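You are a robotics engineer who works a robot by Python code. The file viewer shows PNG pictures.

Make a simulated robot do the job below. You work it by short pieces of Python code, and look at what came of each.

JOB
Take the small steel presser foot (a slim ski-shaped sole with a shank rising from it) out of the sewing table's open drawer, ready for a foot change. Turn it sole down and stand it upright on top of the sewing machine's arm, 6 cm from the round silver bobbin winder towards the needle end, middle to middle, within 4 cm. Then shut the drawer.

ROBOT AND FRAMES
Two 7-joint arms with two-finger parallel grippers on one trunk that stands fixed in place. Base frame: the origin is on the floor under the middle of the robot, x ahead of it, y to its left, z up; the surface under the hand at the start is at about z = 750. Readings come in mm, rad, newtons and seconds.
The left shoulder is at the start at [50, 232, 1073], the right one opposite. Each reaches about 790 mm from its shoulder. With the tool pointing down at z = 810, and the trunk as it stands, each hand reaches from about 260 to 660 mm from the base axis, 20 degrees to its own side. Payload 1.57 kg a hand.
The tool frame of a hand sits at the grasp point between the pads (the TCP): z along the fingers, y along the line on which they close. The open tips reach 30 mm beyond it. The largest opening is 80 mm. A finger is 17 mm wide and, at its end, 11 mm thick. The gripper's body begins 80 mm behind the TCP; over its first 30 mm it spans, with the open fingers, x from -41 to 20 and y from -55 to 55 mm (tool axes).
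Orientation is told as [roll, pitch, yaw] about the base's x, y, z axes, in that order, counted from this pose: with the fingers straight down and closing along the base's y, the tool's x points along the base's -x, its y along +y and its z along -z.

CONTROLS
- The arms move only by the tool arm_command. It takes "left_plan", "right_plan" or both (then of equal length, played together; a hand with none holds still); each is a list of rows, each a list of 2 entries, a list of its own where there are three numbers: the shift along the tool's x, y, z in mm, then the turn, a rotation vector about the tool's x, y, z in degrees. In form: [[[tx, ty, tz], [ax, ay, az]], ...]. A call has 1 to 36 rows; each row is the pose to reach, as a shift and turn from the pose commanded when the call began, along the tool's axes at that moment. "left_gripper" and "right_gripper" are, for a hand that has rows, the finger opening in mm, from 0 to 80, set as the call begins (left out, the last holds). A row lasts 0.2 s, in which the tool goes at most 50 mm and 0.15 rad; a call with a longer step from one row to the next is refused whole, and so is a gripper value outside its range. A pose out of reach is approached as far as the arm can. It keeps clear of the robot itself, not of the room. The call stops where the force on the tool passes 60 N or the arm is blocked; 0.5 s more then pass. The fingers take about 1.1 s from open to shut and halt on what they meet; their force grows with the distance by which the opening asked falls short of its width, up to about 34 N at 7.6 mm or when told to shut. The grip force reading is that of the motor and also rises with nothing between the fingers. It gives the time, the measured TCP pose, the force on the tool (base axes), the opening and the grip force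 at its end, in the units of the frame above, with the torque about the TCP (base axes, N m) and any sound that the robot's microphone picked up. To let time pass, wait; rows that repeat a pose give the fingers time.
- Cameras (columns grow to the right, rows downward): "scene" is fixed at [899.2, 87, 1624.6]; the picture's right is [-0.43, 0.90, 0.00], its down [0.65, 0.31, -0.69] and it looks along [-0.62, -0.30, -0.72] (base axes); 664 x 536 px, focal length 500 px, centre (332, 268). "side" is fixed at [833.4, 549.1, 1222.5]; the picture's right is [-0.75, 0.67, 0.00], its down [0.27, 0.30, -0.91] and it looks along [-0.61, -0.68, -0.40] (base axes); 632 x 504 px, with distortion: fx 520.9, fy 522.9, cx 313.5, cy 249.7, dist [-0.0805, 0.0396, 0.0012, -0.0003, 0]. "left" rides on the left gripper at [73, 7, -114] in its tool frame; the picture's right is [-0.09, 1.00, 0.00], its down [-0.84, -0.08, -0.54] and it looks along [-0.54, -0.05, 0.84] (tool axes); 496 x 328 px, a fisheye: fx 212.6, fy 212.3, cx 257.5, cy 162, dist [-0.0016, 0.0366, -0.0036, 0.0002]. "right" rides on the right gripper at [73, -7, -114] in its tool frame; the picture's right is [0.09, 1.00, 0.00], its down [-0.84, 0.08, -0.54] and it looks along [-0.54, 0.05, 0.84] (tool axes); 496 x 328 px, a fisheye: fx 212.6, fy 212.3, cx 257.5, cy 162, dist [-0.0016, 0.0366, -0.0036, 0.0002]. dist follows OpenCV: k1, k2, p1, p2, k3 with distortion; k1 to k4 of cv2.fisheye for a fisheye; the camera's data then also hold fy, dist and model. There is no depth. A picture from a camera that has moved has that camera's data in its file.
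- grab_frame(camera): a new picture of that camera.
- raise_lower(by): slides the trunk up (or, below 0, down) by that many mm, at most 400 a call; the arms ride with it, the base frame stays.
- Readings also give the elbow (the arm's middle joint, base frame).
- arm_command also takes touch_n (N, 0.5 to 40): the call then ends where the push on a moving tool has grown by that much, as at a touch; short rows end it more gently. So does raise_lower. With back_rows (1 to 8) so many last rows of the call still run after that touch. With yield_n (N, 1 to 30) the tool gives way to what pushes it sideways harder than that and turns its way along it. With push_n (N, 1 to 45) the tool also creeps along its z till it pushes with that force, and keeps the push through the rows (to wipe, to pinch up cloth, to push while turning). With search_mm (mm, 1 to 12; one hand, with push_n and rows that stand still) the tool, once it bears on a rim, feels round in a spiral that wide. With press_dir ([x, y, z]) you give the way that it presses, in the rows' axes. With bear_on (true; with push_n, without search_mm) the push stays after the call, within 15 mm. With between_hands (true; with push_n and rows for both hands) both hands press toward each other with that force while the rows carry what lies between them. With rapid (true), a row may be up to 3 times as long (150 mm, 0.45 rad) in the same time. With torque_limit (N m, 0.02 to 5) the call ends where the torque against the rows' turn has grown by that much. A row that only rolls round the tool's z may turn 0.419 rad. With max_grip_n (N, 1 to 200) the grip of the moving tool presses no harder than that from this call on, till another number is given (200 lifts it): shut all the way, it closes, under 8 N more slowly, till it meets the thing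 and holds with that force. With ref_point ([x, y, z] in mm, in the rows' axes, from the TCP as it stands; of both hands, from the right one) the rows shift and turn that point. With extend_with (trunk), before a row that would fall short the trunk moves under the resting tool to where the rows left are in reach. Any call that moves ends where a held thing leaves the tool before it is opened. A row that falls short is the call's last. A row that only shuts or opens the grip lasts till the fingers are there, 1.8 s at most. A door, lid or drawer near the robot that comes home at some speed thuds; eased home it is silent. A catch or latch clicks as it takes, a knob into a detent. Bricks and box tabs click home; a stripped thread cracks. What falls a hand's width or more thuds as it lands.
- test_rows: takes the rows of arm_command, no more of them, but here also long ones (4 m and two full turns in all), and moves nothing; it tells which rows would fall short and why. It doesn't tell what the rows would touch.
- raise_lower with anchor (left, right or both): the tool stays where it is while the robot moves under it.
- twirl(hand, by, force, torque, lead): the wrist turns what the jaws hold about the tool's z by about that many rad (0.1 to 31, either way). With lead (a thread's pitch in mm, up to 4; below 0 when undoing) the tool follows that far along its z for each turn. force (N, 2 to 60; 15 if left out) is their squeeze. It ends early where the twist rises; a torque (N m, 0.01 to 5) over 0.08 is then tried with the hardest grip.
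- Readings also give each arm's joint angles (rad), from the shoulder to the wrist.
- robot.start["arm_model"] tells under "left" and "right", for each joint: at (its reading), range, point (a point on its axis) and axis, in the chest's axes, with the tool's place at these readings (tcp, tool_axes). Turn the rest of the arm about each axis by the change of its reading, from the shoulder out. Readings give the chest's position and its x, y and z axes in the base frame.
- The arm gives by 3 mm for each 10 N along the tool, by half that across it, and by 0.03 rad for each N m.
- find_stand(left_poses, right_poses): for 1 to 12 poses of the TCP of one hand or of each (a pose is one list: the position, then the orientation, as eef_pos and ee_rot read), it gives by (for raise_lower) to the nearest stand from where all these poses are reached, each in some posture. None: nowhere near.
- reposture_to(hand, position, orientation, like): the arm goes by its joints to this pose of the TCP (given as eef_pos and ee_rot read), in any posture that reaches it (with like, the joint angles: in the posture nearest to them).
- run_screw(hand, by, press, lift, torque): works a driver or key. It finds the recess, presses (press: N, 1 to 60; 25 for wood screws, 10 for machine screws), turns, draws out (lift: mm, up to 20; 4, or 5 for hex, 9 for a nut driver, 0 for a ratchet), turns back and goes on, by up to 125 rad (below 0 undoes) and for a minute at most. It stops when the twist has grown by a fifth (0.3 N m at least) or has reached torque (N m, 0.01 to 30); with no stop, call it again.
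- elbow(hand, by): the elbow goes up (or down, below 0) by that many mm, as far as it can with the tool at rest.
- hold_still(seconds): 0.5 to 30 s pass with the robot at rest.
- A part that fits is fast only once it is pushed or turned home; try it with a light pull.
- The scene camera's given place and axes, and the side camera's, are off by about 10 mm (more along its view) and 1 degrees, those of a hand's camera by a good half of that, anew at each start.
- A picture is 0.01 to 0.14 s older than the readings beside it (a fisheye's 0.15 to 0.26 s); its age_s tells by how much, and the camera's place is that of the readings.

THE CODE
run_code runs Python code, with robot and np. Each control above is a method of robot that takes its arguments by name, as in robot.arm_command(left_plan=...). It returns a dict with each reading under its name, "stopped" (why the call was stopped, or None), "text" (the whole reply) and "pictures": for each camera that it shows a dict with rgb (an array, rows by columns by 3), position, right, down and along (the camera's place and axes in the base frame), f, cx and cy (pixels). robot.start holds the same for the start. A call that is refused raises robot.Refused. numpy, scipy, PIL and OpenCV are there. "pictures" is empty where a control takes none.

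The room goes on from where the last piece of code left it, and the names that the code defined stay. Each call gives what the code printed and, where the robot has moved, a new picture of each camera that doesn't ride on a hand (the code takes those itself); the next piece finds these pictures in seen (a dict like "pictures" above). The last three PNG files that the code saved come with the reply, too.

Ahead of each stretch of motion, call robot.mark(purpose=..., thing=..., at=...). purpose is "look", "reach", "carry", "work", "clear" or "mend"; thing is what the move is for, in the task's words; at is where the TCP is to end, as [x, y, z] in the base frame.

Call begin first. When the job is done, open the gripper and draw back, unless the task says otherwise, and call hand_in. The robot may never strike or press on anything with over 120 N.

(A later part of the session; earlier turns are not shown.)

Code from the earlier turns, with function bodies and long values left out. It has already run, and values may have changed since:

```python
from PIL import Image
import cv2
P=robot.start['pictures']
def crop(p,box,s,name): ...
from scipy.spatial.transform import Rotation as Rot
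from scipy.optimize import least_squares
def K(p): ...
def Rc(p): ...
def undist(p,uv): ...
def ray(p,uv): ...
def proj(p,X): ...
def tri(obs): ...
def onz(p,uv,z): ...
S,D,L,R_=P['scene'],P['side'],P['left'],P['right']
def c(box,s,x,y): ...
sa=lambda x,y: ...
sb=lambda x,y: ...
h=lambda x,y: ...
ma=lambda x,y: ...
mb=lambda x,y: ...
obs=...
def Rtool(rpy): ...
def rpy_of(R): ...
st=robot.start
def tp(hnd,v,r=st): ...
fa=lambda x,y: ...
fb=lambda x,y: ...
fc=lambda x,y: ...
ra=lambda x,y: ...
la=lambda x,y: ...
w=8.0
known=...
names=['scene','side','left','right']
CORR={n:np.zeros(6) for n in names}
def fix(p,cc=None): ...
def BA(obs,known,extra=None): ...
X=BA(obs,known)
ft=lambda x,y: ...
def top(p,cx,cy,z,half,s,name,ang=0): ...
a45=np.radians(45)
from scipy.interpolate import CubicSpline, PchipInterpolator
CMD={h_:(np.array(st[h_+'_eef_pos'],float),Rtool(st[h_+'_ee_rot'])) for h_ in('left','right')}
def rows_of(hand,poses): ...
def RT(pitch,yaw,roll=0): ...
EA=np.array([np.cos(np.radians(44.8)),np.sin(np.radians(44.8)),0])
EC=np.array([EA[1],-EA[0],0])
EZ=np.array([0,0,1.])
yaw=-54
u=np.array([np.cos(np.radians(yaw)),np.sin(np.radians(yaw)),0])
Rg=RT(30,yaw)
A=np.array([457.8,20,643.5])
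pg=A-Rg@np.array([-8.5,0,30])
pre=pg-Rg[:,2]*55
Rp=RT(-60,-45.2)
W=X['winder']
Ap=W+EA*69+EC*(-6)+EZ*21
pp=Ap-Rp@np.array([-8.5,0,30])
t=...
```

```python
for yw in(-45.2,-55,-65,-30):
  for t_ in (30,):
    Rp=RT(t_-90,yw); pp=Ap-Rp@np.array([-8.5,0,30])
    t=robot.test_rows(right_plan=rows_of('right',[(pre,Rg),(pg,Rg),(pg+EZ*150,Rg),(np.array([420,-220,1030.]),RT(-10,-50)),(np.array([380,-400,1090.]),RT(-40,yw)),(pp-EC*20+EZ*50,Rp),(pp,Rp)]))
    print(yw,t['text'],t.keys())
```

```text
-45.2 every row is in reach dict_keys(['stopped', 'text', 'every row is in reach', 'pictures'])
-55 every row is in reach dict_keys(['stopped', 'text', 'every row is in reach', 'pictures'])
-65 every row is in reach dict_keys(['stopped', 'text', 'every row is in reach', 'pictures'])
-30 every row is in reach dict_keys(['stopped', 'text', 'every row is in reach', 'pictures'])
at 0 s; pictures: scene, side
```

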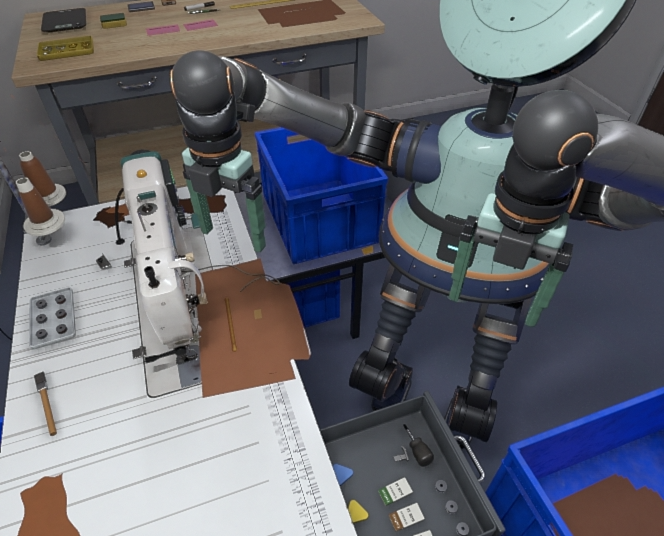

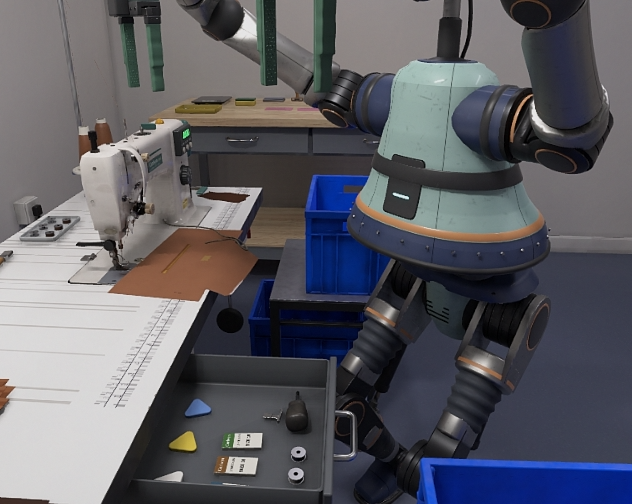

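```python
def path(hand,wps,vmax=42,wmax=0.125,nmin=2):
    p0,Ra=CMD[hand]; ps=np.array([p0]+[w_[0] for w_ in wps]); Rs=[Ra]+[w_[1] for w_ in wps]
    rv=np.array([Rot.from_matrix(Ra.T@R).as_rotvec() for R in Rs])
    d=[max(np.linalg.norm(ps[i+1]-ps[i])/vmax,Rot.from_matrix(Rs[i].T@Rs[i+1]).magnitude()/wmax,1e-6) for i in range(len(wps))]
    s=np.concatenate([[0],np.cumsum(d)]); T=s[-1]; s/=T
    fp=CubicSpline(s,ps,bc_type='natural'); fr=PchipInterpolator(s,rv)
    for n in range(max(nmin,int(np.ceil(T))),37):
        v=np.array([min(1,(i+.6)/3,(n-i-.4)/3.5) for i in range(n)]); q=np.clip(np.cumsum(v)/v.sum(),0,1)
        poses=[(fp(x),Ra@Rot.from_rotvec(fr(x)).as_matrix()) for x in q]
        al=[(p0,Ra)]+poses
        if all(np.linalg.norm(al[i+1][0]-al[i][0])<=vmax*1.08 and Rot.from_matrix(al[i][1].T@al[i+1][1]).magnitude()<=wmax*1.1 for i in range(n)): return poses
    raise ValueError('too long')
def meas(hand,r): return np.array(r[hand+'_eef_pos'],float),Rtool(r[hand+'_ee_rot'])
def run(hand,poses,grip=None,**kw):
    global last
    a={hand+'_plan':rows_of(hand,poses)}
    if grip is not None: a[hand+'_gripper']=grip
    r=robot.arm_command(**a,**kw); last=r
    CMD[hand]=meas(hand,r) if r['stopped'] else poses[-1]
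    print('stopped:',r['stopped'],'| cmd',poses[-1][0])
    for k in r:
        if k.startswith(hand) or k in('time','chest position'): print(' ',k,r[k] if not isinstance(r[k],np.ndarray) else r[k].tolist())
    print([l for l in r['text'].split('\n') if not l.startswith(('left','right','time','chest','trunk'))])
    return r
def shot(cam):
    p=robot.grab_frame(camera=cam)['pictures'][cam]; p['name']=cam; return p
pre=pg-Rg[:,2]*60
robot.mark(purpose='reach',thing='presser foot',at=pg.tolist())
r1=run('right',path('right',[(pre,Rg)]),grip=26)
H1=shot('right'); crop(H1,(0,0,496,328),2,'a.png'); crop(H1,(190,40,330,170),7,'b.png')
```

```text
stopped: None | cmd [479.9 -10.5 725.7]
  time 3.4
  right_eef_pos [478.9, -10.0, 726.4]
  right_ee_rot [-0.002, 0.524, -0.947]
  right_force [0.5, 0.3, 0.6]
  right_ft_torque [0.0, -0.03, -0.02]
  right_gripper_width 25.9
  right_gripper_force 0.1
  right_joint angles [1.417, 0.168, -1.951, 0.932, -0.871, 1.147, -1.669]
  right_elbow [339.0, -264.3, 1021.1]
  right joints allow a turn about the tool's z of [4.887, -1.396]
  chest position [0.3, 0.2, 1072.3]
[]
at 3 s; pictures: scene, side, a.png, b.png
```

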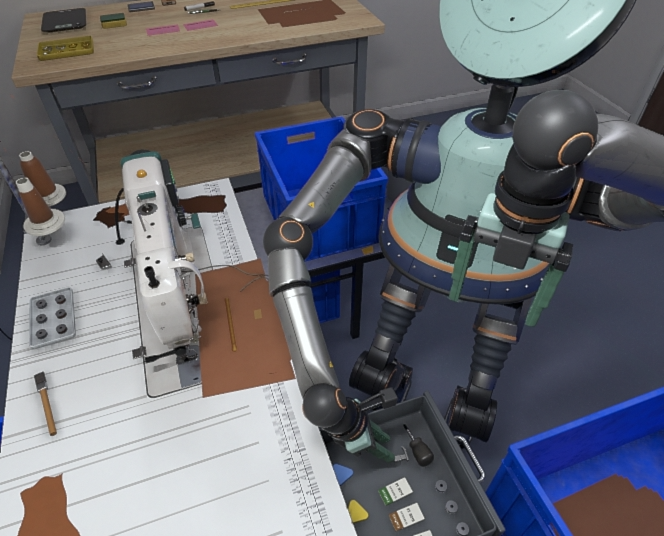

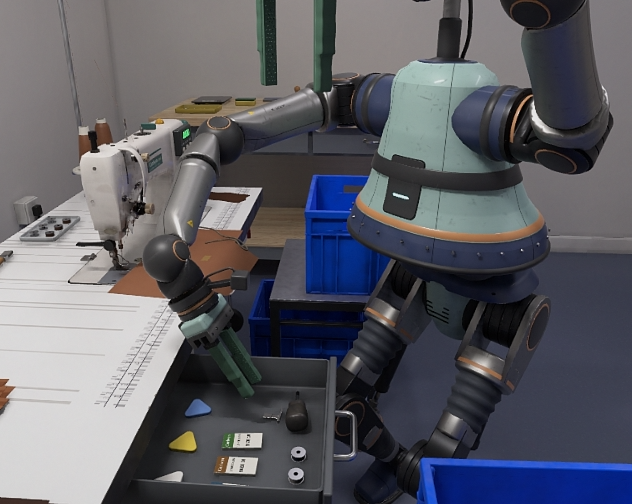

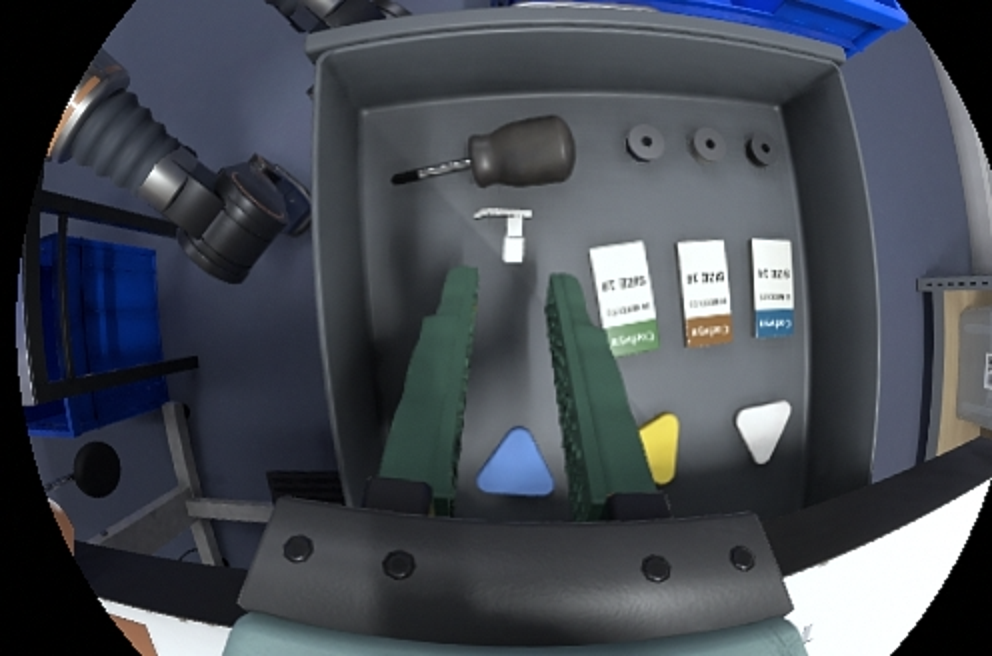

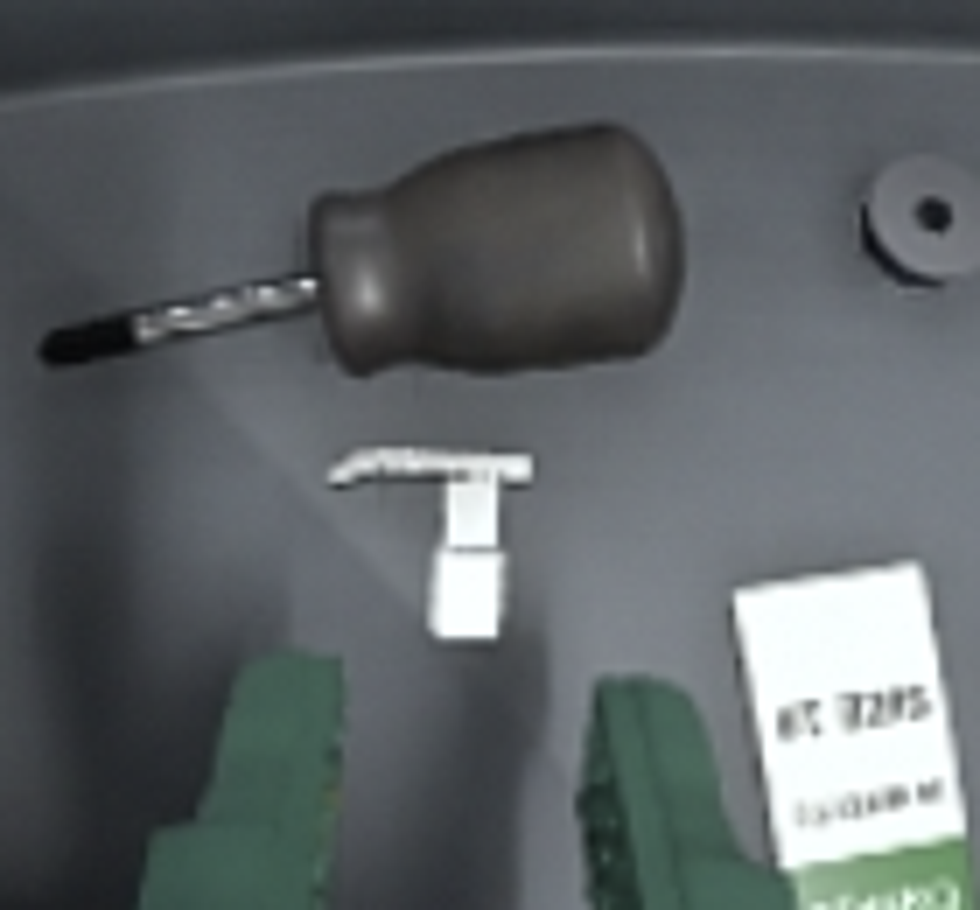

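```python
S1,D1=seen['scene'],seen['side']; S1['name']='scene'; D1['name']='side'
crop(H1,(230,95,290,160),15,'a.png')
crop(D1,(225,365,315,440),12,'b.png')
L1=shot('left'); crop(L1,(170,20,290,120),8,'c.png')
p,R=meas('right',r1); print(R.T@(H1['position']-p), np.degrees(Rot.from_matrix((R.T@Rc(H1))@(Rtool(st['right_ee_rot']).T@Rc(R_)).T).as_rotvec()).round(2).tolist())
print(Rg.T@(H1['position']-pre))
```

```text
[  73.5   -7.5 -114. ] [0.15, 0.04, -0.16]
[  74.6   -7.8 -114.2]
at 3 s; pictures: a.png, b.png, c.png
```

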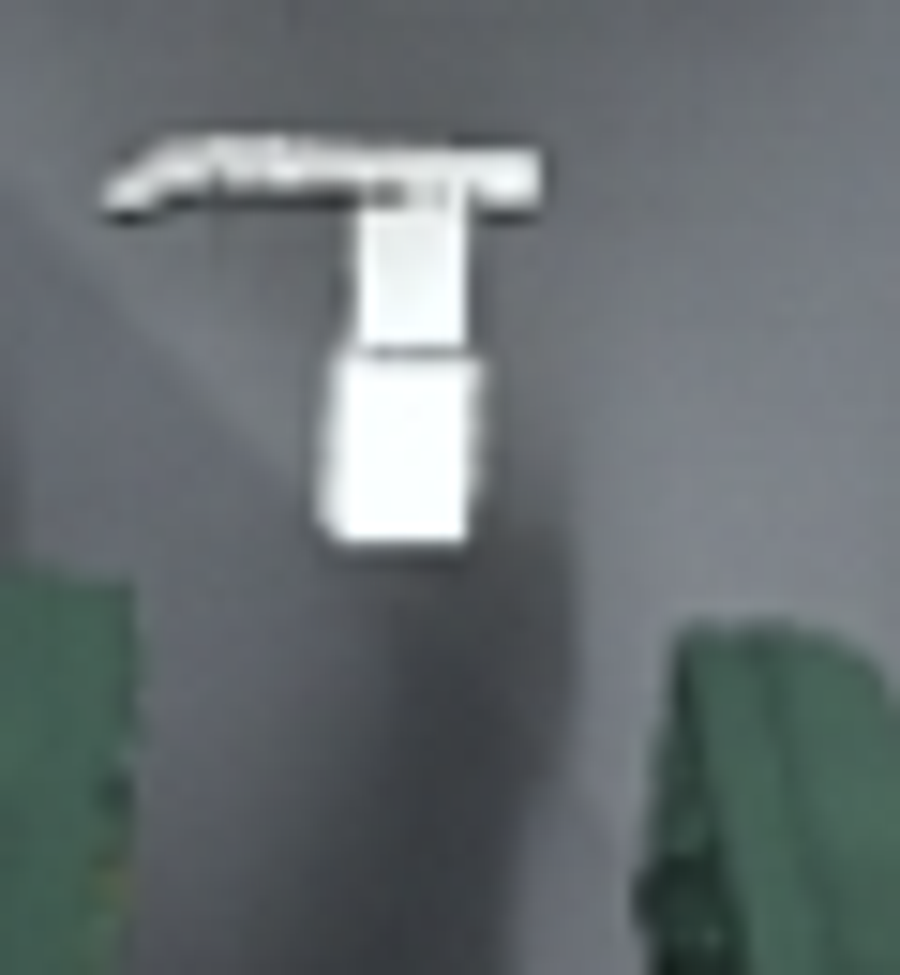

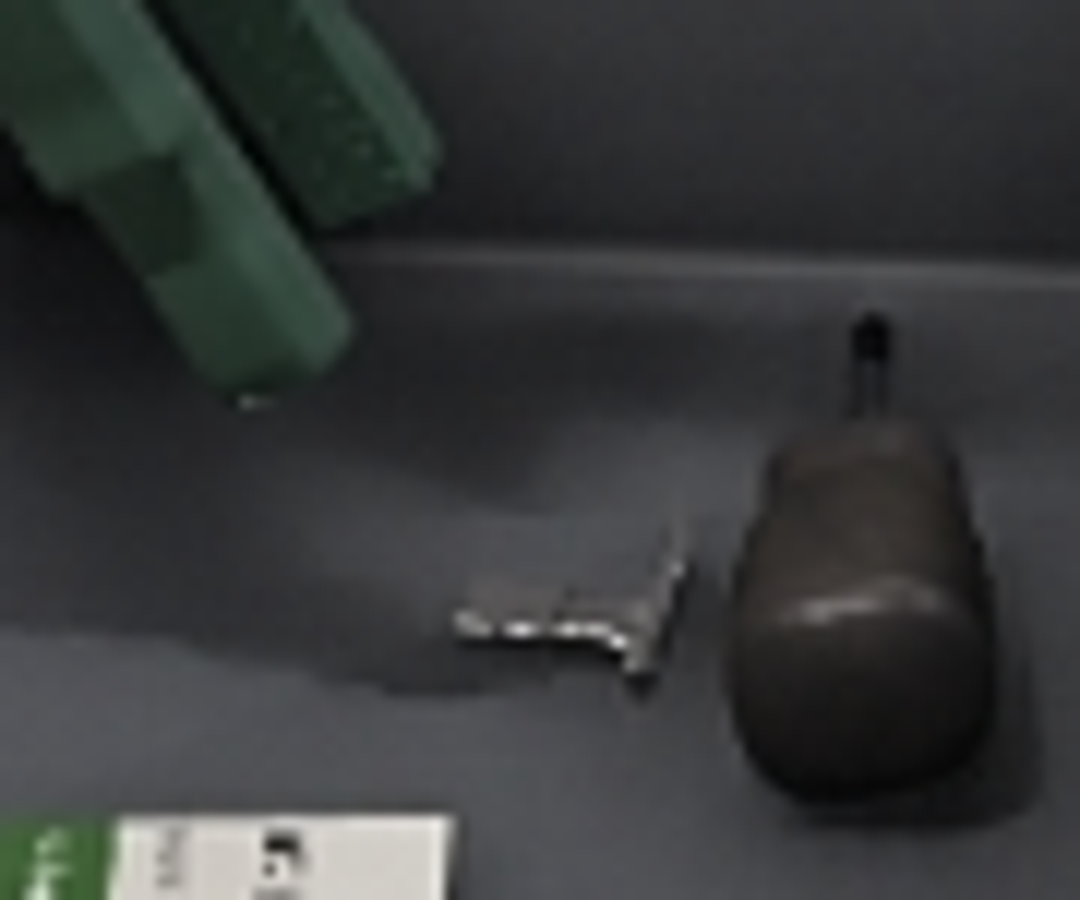

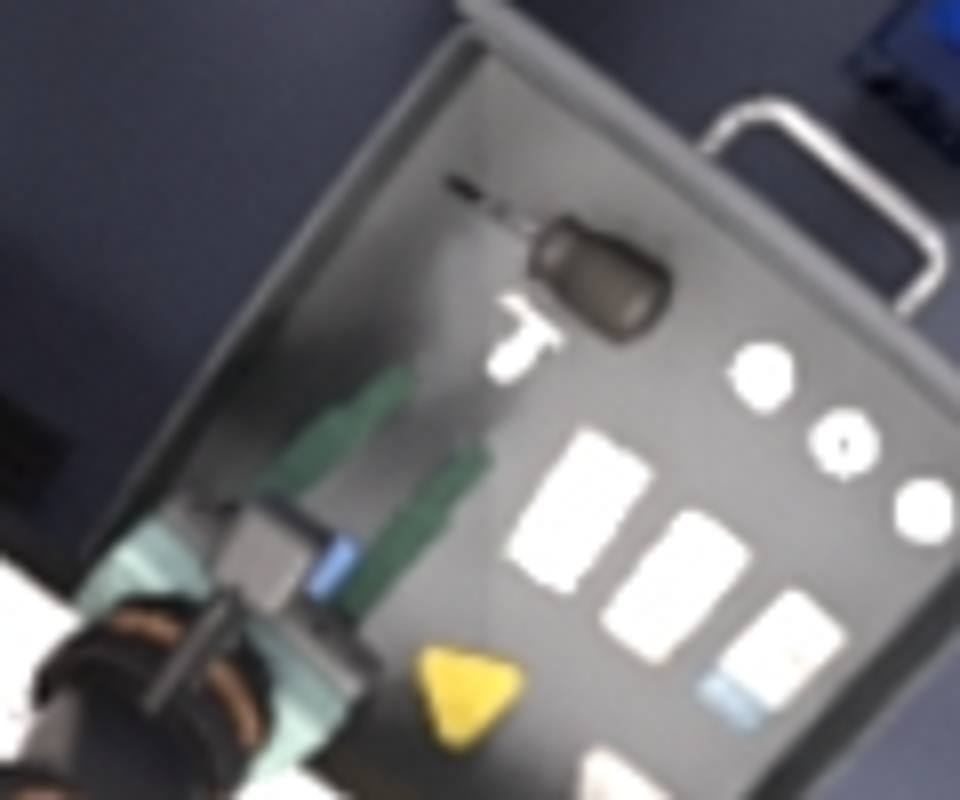

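```python
ha=lambda x,y:c((230,95),15,x,y); hb=lambda x,y:c((190,40),7,x,y); da=lambda x,y:c((225,365),12,x,y); lc=lambda x,y:c((170,20),8,x,y)
obs['bob1'].append((H1,hb(935,214))); obs['bob2'].append((H1,h(709,143)))
obs['sd_tip'].append((H1,hb(42,348)))
obs['shank_top']=[(S,ft(193,474)),(D1,da(462,603)),(H1,ha(395,540)),(L1,lc(496,378))]
obs['heel']=[(S,ft(456,497)),(D1,da(638,672)),(H1,ha(541,175)),(L1,lc(560,342))]
obs['pk1']=[(S,sa(425,461)),(D,sb(515,439)),(H1,hb(733,591)),(L1,lc(583,425))]
obs['pk2']=[(S,sa(466,533)),(D,sb(509,514)),(H1,hb(919,562)),(L1,lc(654,470))]
obs['pk3']=[(S,sa(290,527)),(D,sb(323,441)),(H1,h(610,356))]
obs['pk4']=[(S,sa(329,602)),(D,sb(308,514)),(H1,h(660,349))]
obs['pk5']=[(S,sa(484,589)),(D,sb(492,563)),(H1,h(677,241))]
obs['pk6']=[(S,sa(524,666)),(D,sb(478,646)),(H1,h(723,240))]
obs['floorc']=[(S,sa(503,132)),(D,sb(832,216)),(H1,h(358,108))]
known+= [(H1,ha(135,582),tp('right',[w,-13,30],r1)),(H1,ha(675,627),tp('right',[w,13,30],r1)),
(D1,da(322,230),tp('right',[-w,-13,30],r1)),(D1,da(425,190),tp('right',[w,-13,30],r1)),
(L1,lc(420,392),tp('right',[w,-13,30],r1)),(L1,lc(476,437),tp('right',[w,13,30],r1))]
X=BA(obs,known)
F={}
for n,uv in dict(toe=(102,205),soleF=(185,135),soleB=(542,152),heelU=(540,202),neckF0=(362,208),neckB0=(467,208),neckF1=(358,345),neckB1=(463,348),blkF0=(337,355),blkB0=(481,360),blkF1=(322,537),blkB1=(468,544)).items():
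    F[n]=onz(fix(H1),ha(*uv),X['shank_top'][2]); v=F[n]-A; print(n,F[n],'u,v',round(v@u,1),round(v@Rg[:,1],1))
```

```text
scene [4.08, -1.92, 13.62, 0.54, 0.09, 0.19]
side [1.06, 9.33, 5.32, 0.46, -0.05, -0.45]
left [-0.34, -0.21, 8.19, -0.11, -0.1, 0.01]
right [-1.91, -2.84, 0.12, 0.04, 0.82, 0.38]
bob1 [471.9 113.7 654.3] [[0.1, 0.1], [-0.2, -0.0], [0.0, 0.1], [0.1, -0.3], [-0.1, -0.0]]
bob2 [499.3 141.7 653.4] [[0.0, -0.3], [0.0, 0.0], [0.3, -0.2], [0.6, 0.6], [-0.1, 0.3]]
shank_top [460.7  15.5 650.8] [[-0.3, 0.2], [0.3, -0.1], [0.2, 0.0], [-0.3, -0.6]]
heel [451.8  40.7 651. ] [[0.2, 0.5], [-0.1, -0.1], [-0.1, -0.0], [-0.1, -0.0]]
sd_tip [386.5   9.1 654.5] [[0.1, 0.0], [-0.3, -0.3], [-0.3, -0.5], [-1.0, -1.0], [0.6, -0.2]]
front_r [325.3  30.4 705.4] [[0.4, -0.6], [0.1, 0.2], [-0.3, 0.7], [-0.2, 0.1]]
front_l [520.2 227.1 702. ] [[-0.7, -0.2], [0.4, 0.2], [-0.2, 0.4], [0.7, 0.4]]
blue [531.5 -65.9 649.5] [[-0.0, -0.0], [0.0, -0.0]]
yellow [584.7 -10.7 651.6] [[-0.6, 1.1], [0.3, -0.3], [0.2, 0.1], [0.1, -0.5]]
winder [ 349.1 -575.3  991. ] [[0.1, 0.1], [0.0, 0.0], [-0.1, 0.0]]
hole1 [ 381.8 -535.8  991.8] [[0.0, -0.0], [0.1, 0.0], [-0.0, 0.1]]
hole2 [ 413.  -518.4  991.4] [[-0.0, 0.2], [0.1, -0.1], [-0.1, -0.0]]
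hole3 [ 465.7 -474.4 1000.7] [[-0.2, 0.2], [0.3, -0.1], [0.0, 0.0]]
hole4 [ 465.  -452.3 1001.2] [[0.1, 0.1], [-0.2, -0.1], [-0.0, -0.1]]
pin_top [ 402.4 -535.  1034.9] [[-0.3, -0.2], [-0.2, -0.1], [0.4, -0.2]]
pin_base [ 403.4 -533.9  991.8] [[0.2, 0.1], [0.1, 0.1], [-0.2, 0.1]]
knob_top [ 509.6 -422.5 1037.1] [[0.2, 0.1], [0.3, 0.2], [-0.4, 0.4]]
orange [ 267.6 -656.9  998.5] [[0.1, -0.1], [-0.2, 0.1]]
pk1 [485.4  46.3 651. ] [[-0.1, -0.0], [-0.3, 0.0], [-0.1, -0.3], [0.2, 0.3]]
pk2 [504.3  69.4 650.3] [[-0.1, 0.2], [-0.1, -0.0], [-0.0, -0.2], [-0.2, -0.0]]
pk3 [529.8  10.7 651.7] [[1.0, -0.1], [0.3, 0.1], [-0.0, 0.8]]
pk4 [549.   31.9 650.6] [[-0.0, -0.1], [0.1, 0.1], [0.1, 0.0]]
pk5 [519.5  82.4 650.8] [[0.3, -0.3], [0.1, 0.1], [0.1, 0.3]]
pk6 [540.1 103.8 650.5] [[-0.2, 0.3], [-0.0, -0.1], [-0.1, -0.2]]
floorc [338.2  28.3 647.6] [[-0.3, -0.7], [-0.0, 0.1], [0.2, -0.1]]
[[0.2, -0.1], [0.3, -0.1], [-2.0, -0.8], [-0.3, -0.1], [0.1, -0.2], [-0.6, -0.3], [0.1, 0.1], [0.6, 0.1], [-0.9, -0.1], [0.8, 0.6], [-0.1, -0.4], [-0.3, -0.8], [-0.3, -0.1], [-1.1, -1.0], [-1.8, -0.5], [0.0, -1.1], [0.2, 0.5], [-0.2, -0.4], [0.0, 0.9], [2.6, 1.2], [1.4, 1.0], [-0.7, 0.2], [-1.1, 0.6], [1.1, -1.0], [0.6, 0.1]]
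toe [430.9  20.1 650.8] u,v -15.9 -21.7
soleF [432.   27.4 650.8] u,v -21.1 -16.5
soleB [450.9  42.1 650.8] u,v -21.9 7.5
heelU [453.1  39.4 650.8] u,v -18.4 7.6
neckF0 [444.3  31.2 650.8] u,v -17.0 -4.3
neckB0 [449.6  35.8 650.8] u,v -17.6 2.7
neckF1 [450.2  23.9 650.8] u,v -7.6 -3.9
neckB1 [455.6  28.3 650.8] u,v -8.0 3.1
blkF0 [449.6  22.5 650.8] u,v -6.8 -5.2
blkB0 [457.1  28.4 650.8] u,v -7.3 4.4
blkF1 [456.7  12.5 650.8] u,v 5.5 -5.3
blkB1 [464.4  18.4 650.8] u,v 5.2 4.4
at 3 s; pictures: none, as the robot has not moved
```

```python
A2=A+u*2.5+Rg[:,1]*1.3; A2[2]=654
yaw=-52.5; u=np.array([np.cos(np.radians(yaw)),np.sin(np.radians(yaw)),0]); Rg=RT(30,yaw)
p2=A2-Rg@np.array([-8.5,0,30])
robot.mark(purpose='reach',thing='presser foot',at=(p2-EZ*8).tolist())
r2=run('right',path('right',[(p2,Rg)],vmax=16))
H2=shot('right'); crop(H2,(225,100,295,170),14,'a.png')
D2=shot('side'); crop(D2,(160,280,320,440),6,'b.png')
```

```text
stopped: None | cmd [465.   12.7 684.2]
  time 5.0
  right_eef_pos [464.6, 14.3, 683.7]
  right_ee_rot [-0.003, 0.527, -0.918]
  right_force [0.6, 0.3, -0.4]
  right_ft_torque [0.02, 0.03, 0.02]
  right_gripper_width 25.9
  right_gripper_force 0.1
  right_joint angles [1.319, 0.077, -1.955, 0.827, -0.895, 1.114, -1.714]
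  right_elbow [333.5, -238.2, 992.2]
  right joints allow a turn about the tool's z of [4.887, -1.222]
  chest position [0.3, 0.2, 1072.3]
[]
at 5 s; pictures: scene, side, a.png, b.png
```

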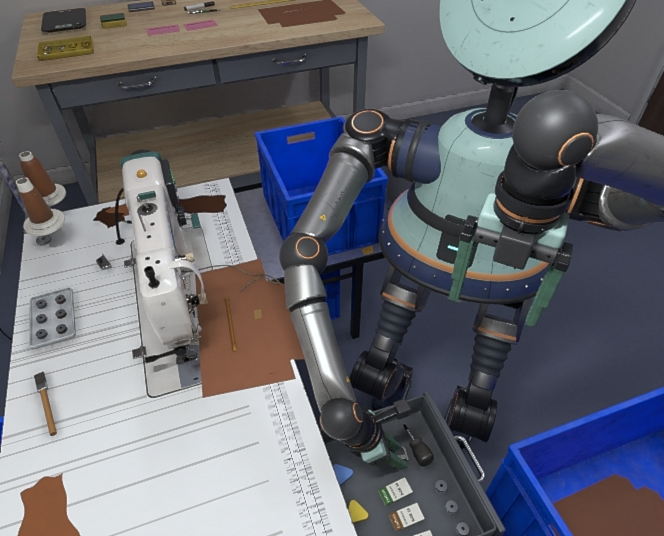

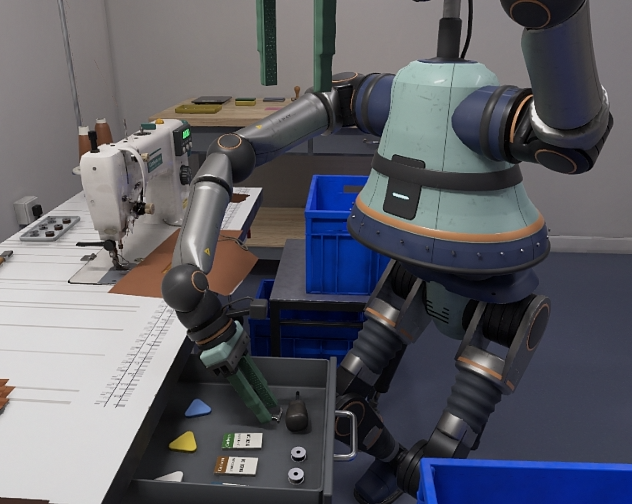

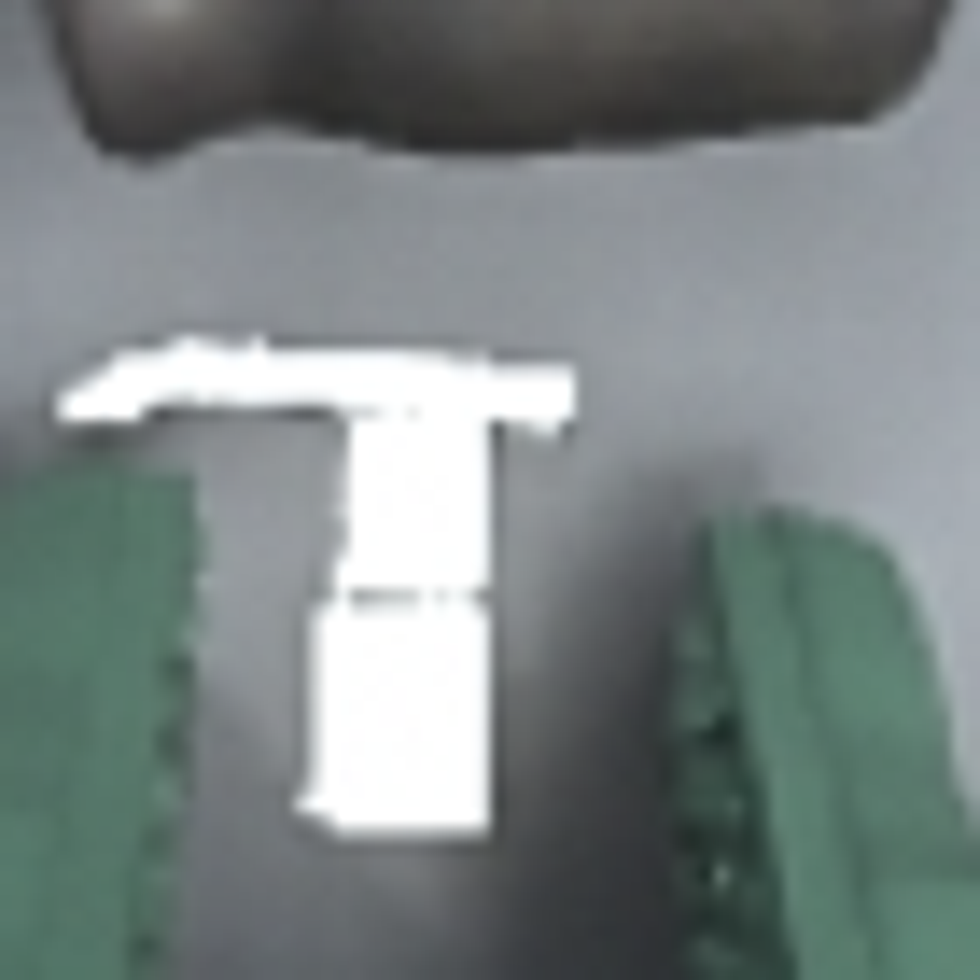

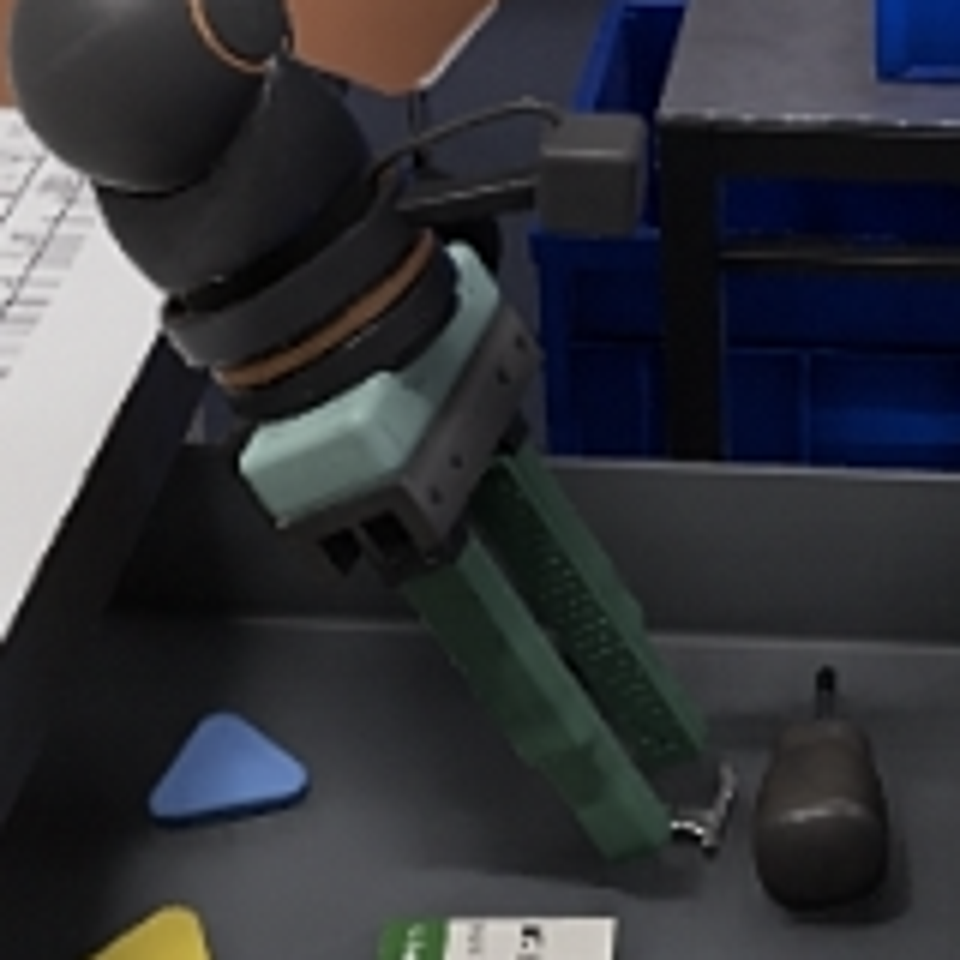

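```python
yaw=-51.7; u=np.array([np.cos(np.radians(yaw)),np.sin(np.radians(yaw)),0]); Rg=RT(30,yaw)
A3=A2-Rg[:,1]*1.3
pb=A3-Rg@np.array([-8.5,0,30])
poses=[(pb-EZ*d,Rg) for d in [2,4,5.5,6.5,7.5,8.3,9.1,9.9,10.7,11.5,12.3,13.1,14]]
r3=run('right',poses,touch_n=2.5)
p,R=meas('right',r3); print('corner',p+R@[-8.5,0,30])
H3=shot('right'); crop(H3,(225,100,295,170),14,'a.png')
D3=shot('side'); crop(D3,(235,380,315,440),12,'b.png')
```

```text
stopped: stopped in row 9 (right hand): the force on the tool changed by as much as was asked; the commanded pose now lies on the row's line, as far along as the tool got | cmd [464.   11.9 670.2]
  time 7.3
  right_eef_pos [463.9, 10.4, 676.4]
  right_ee_rot [-0.001, 0.527, -0.904]
  right_force [-0.3, 0.5, 0.2]
  right_ft_torque [-0.01, -0.01, -0.02]
  right_gripper_width 25.9
  right_gripper_force 0.1
  right_joint angles [1.3, 0.068, -1.955, 0.803, -0.901, 1.117, -1.742]
  right_elbow [334.7, -235.0, 986.3]
  right joints allow a turn about the tool's z of [4.887, -1.222]
  chest position [-0.0, 0.5, 1071.7]
["stopped in row 9 (right hand): the force on the tool changed by as much as was asked; the commanded pose now lies on the row's line, as far along as the tool got"]
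corner [459.1  16.5 646.2]
at 7 s; pictures: scene, side, a.png, b.png
```

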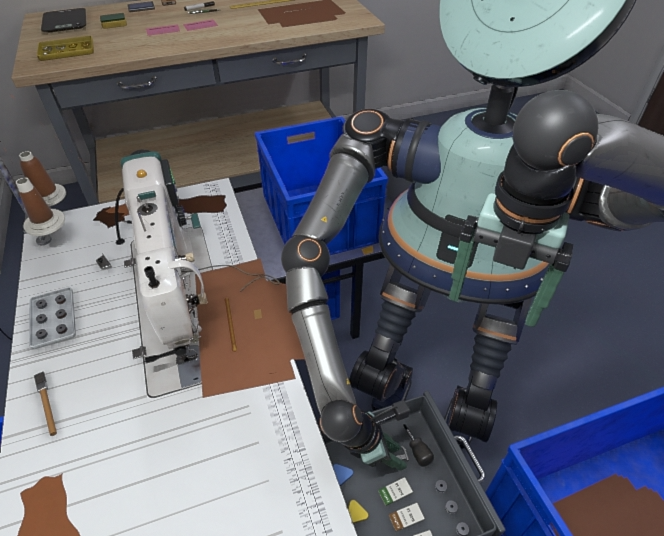

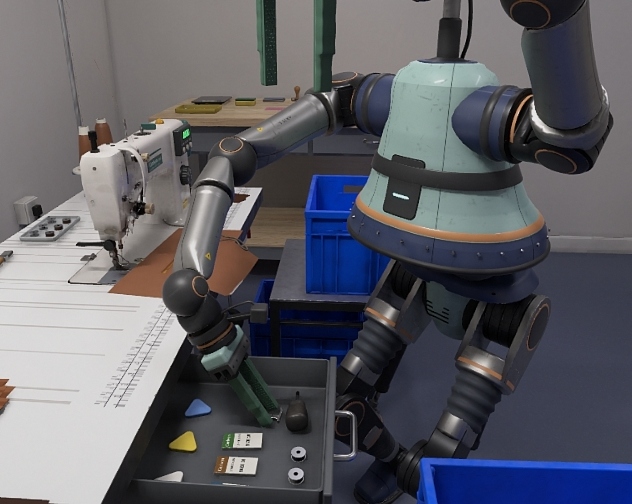

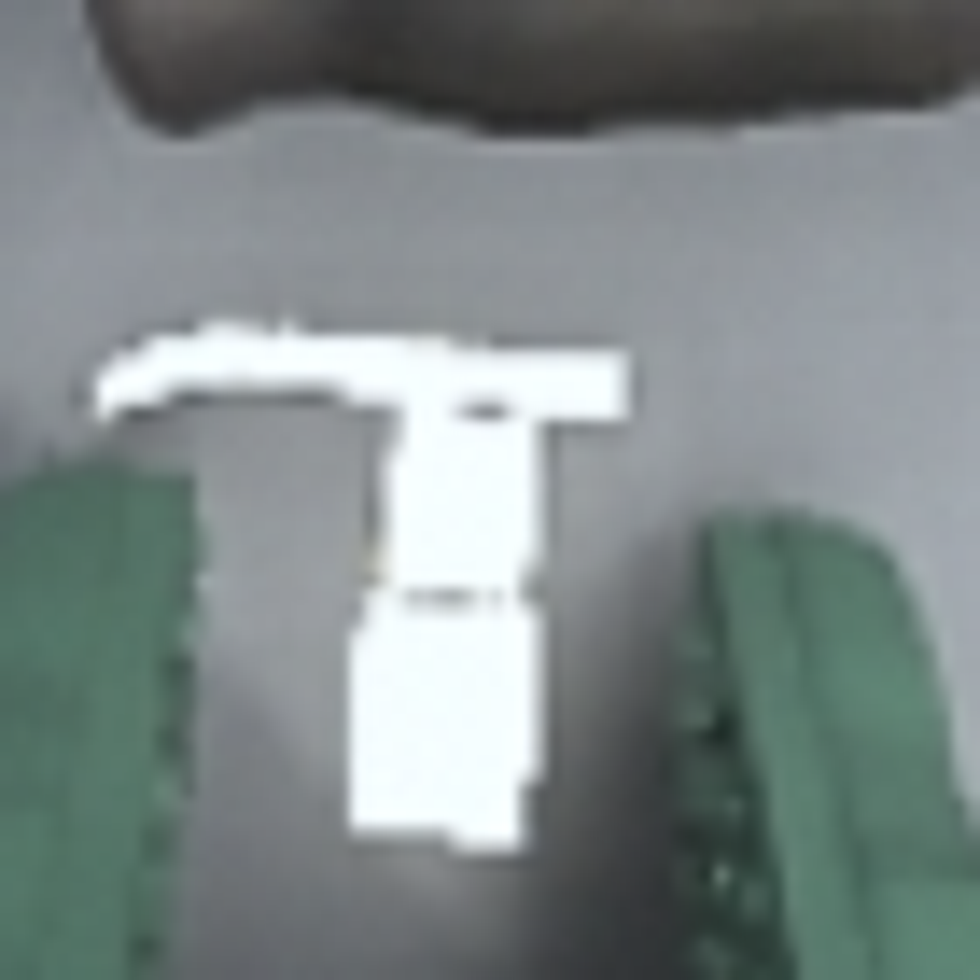

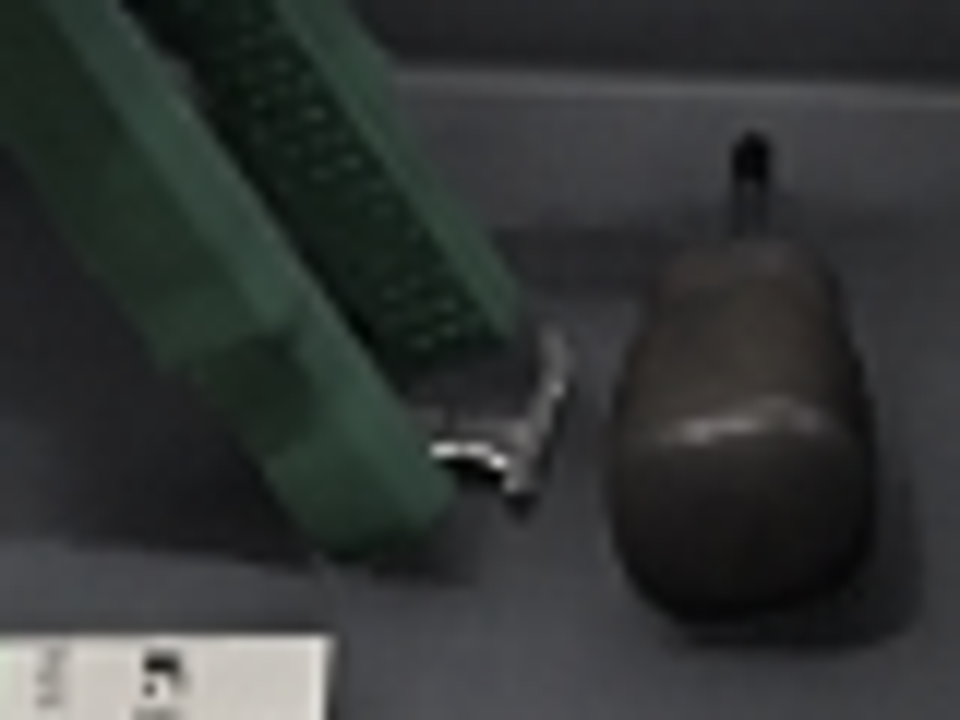

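```python
CMD['right']=(np.array([pb[0],pb[1],676.2]),Rg)
r4=run('right',[(CMD['right'][0]+EZ*0.2,Rg)],grip=0,max_grip_n=15)
H4=shot('right'); crop(H4,(225,100,295,170),14,'a.png')
D4=shot('side'); crop(D4,(235,380,315,440),12,'b.png')
```

```text
stopped: None | cmd [464.   11.9 676.4]
  time 8.4
  right_eef_pos [463.7, 10.9, 675.4]
  right_ee_rot [-0.002, 0.527, -0.902]
  right_force [0.3, 0.4, 0.4]
  right_ft_torque [0.04, 0.01, 0.02]
  right_gripper_width 9.1
  right_gripper_force 18.4
  right_joint angles [1.3, 0.066, -1.955, 0.803, -0.902, 1.117, -1.74]
  right_elbow [334.7, -235.0, 986.3]
  right joints allow a turn about the tool's z of [4.887, -1.222]
  chest position [-0.0, 0.5, 1071.8]
[]
at 8 s; pictures: scene, side, a.png, b.png
```

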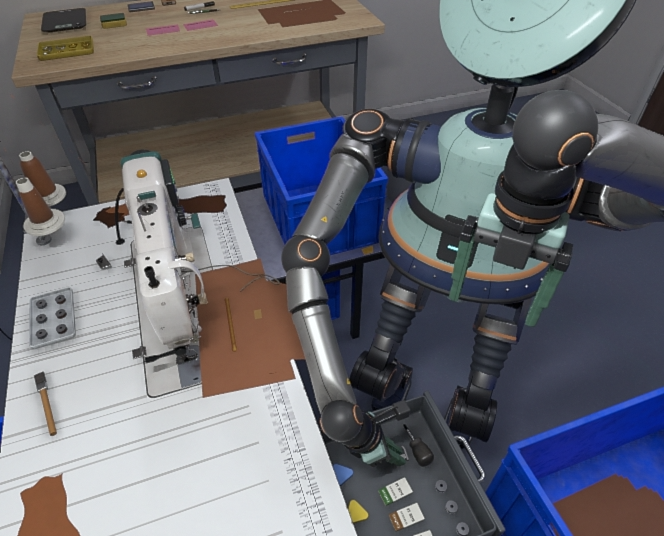

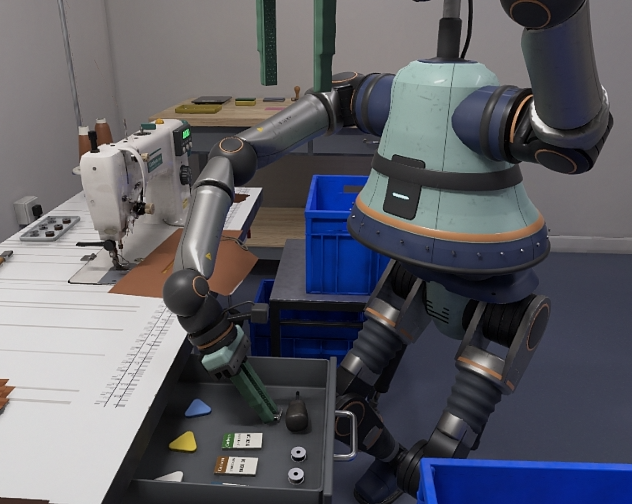

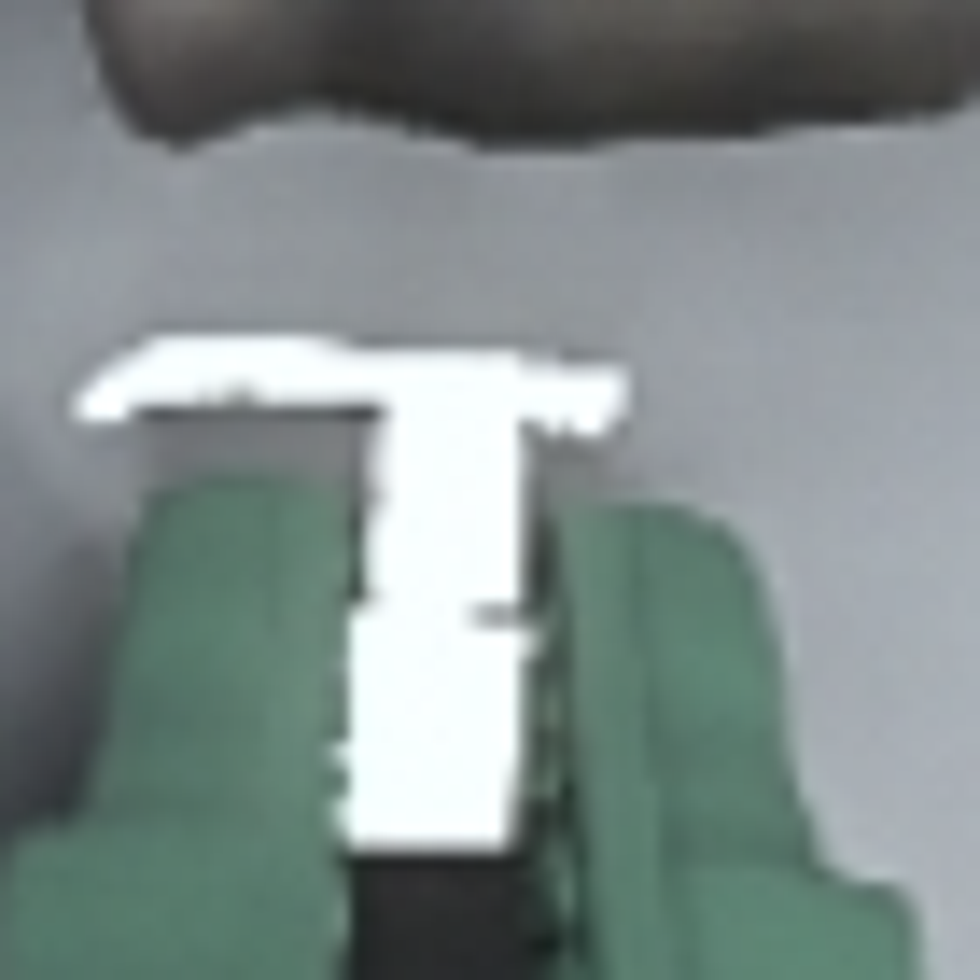

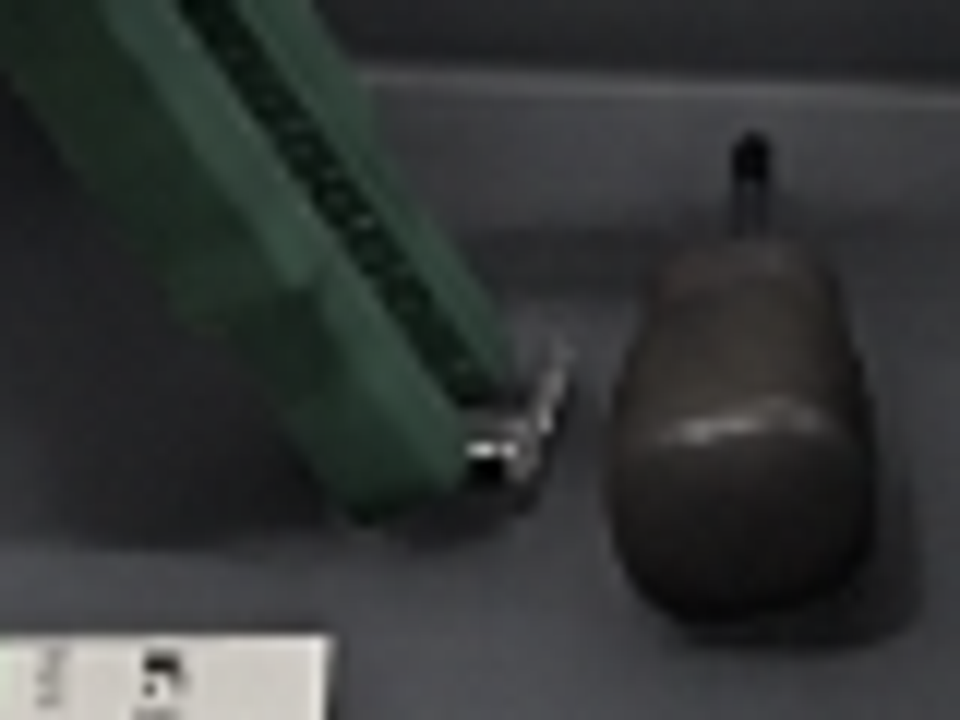

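```python
W=X['winder']
Rp=RT(-61,-45.2)
# sole's centre under the shank, in the tool frame
pgr=CMD['right'][0]
Acur=pgr+Rg@np.array([-8.5,0,30])
sole=Acur-u*23.3; sole[2]=649.5
sole_t=Rg.T@(sole-pgr); print('sole in tool',sole_t)
goal=W+EA*68-EC*7; goal[2]=991
pp=goal-Rp@sole_t; print(pp)
robot.mark(purpose='carry',thing='presser foot',at=pp.tolist())
r5=run('right',path('right',[(pgr+EZ*30+u*3,Rg),(pgr+EZ*120+np.array([0,-20,0]),RT(24,-51))],vmax=22))
H5=shot('right'); crop(H5,(225,100,295,170),14,'a.png')
D5=shot('side'); uv=proj(fix(D5),tp('right',sole_t,r5))[0].astype(int); crop(D5,(uv[0]-40,uv[1]-35,uv[0]+25,uv[1]+25),14,'b.png')
S5=shot('scene'); uv=proj(fix(S5),tp('right',sole_t,r5))[0].astype(int); crop(S5,(uv[0]-40,uv[1]-35,uv[0]+25,uv[1]+25),14,'c.png')
```

```text
sole in tool [13.3  0.  38.8]
[ 373.1 -503.  1021.5]
stopped: None | cmd [464.   -8.1 796.4]
  time 10.5
  right_eef_pos [464.9, -8.4, 796.1]
  right_ee_rot [0.0, 0.423, -0.893]
  right_force [-0.3, 0.4, -1.0]
  right_ft_torque [0.03, 0.01, -0.02]
  right_gripper_width 9.1
  right_gripper_force 18.3
  right_joint angles [1.607, 0.232, -1.944, 1.201, -0.953, 1.169, -1.477]
  right_elbow [342.4, -282.3, 1074.2]
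  right joints allow a turn about the tool's z of [4.712, -1.571]
  chest position [-0.0, 0.4, 1071.8]
[]
at 11 s; pictures: scene, side, a.png, b.png, c.png
```

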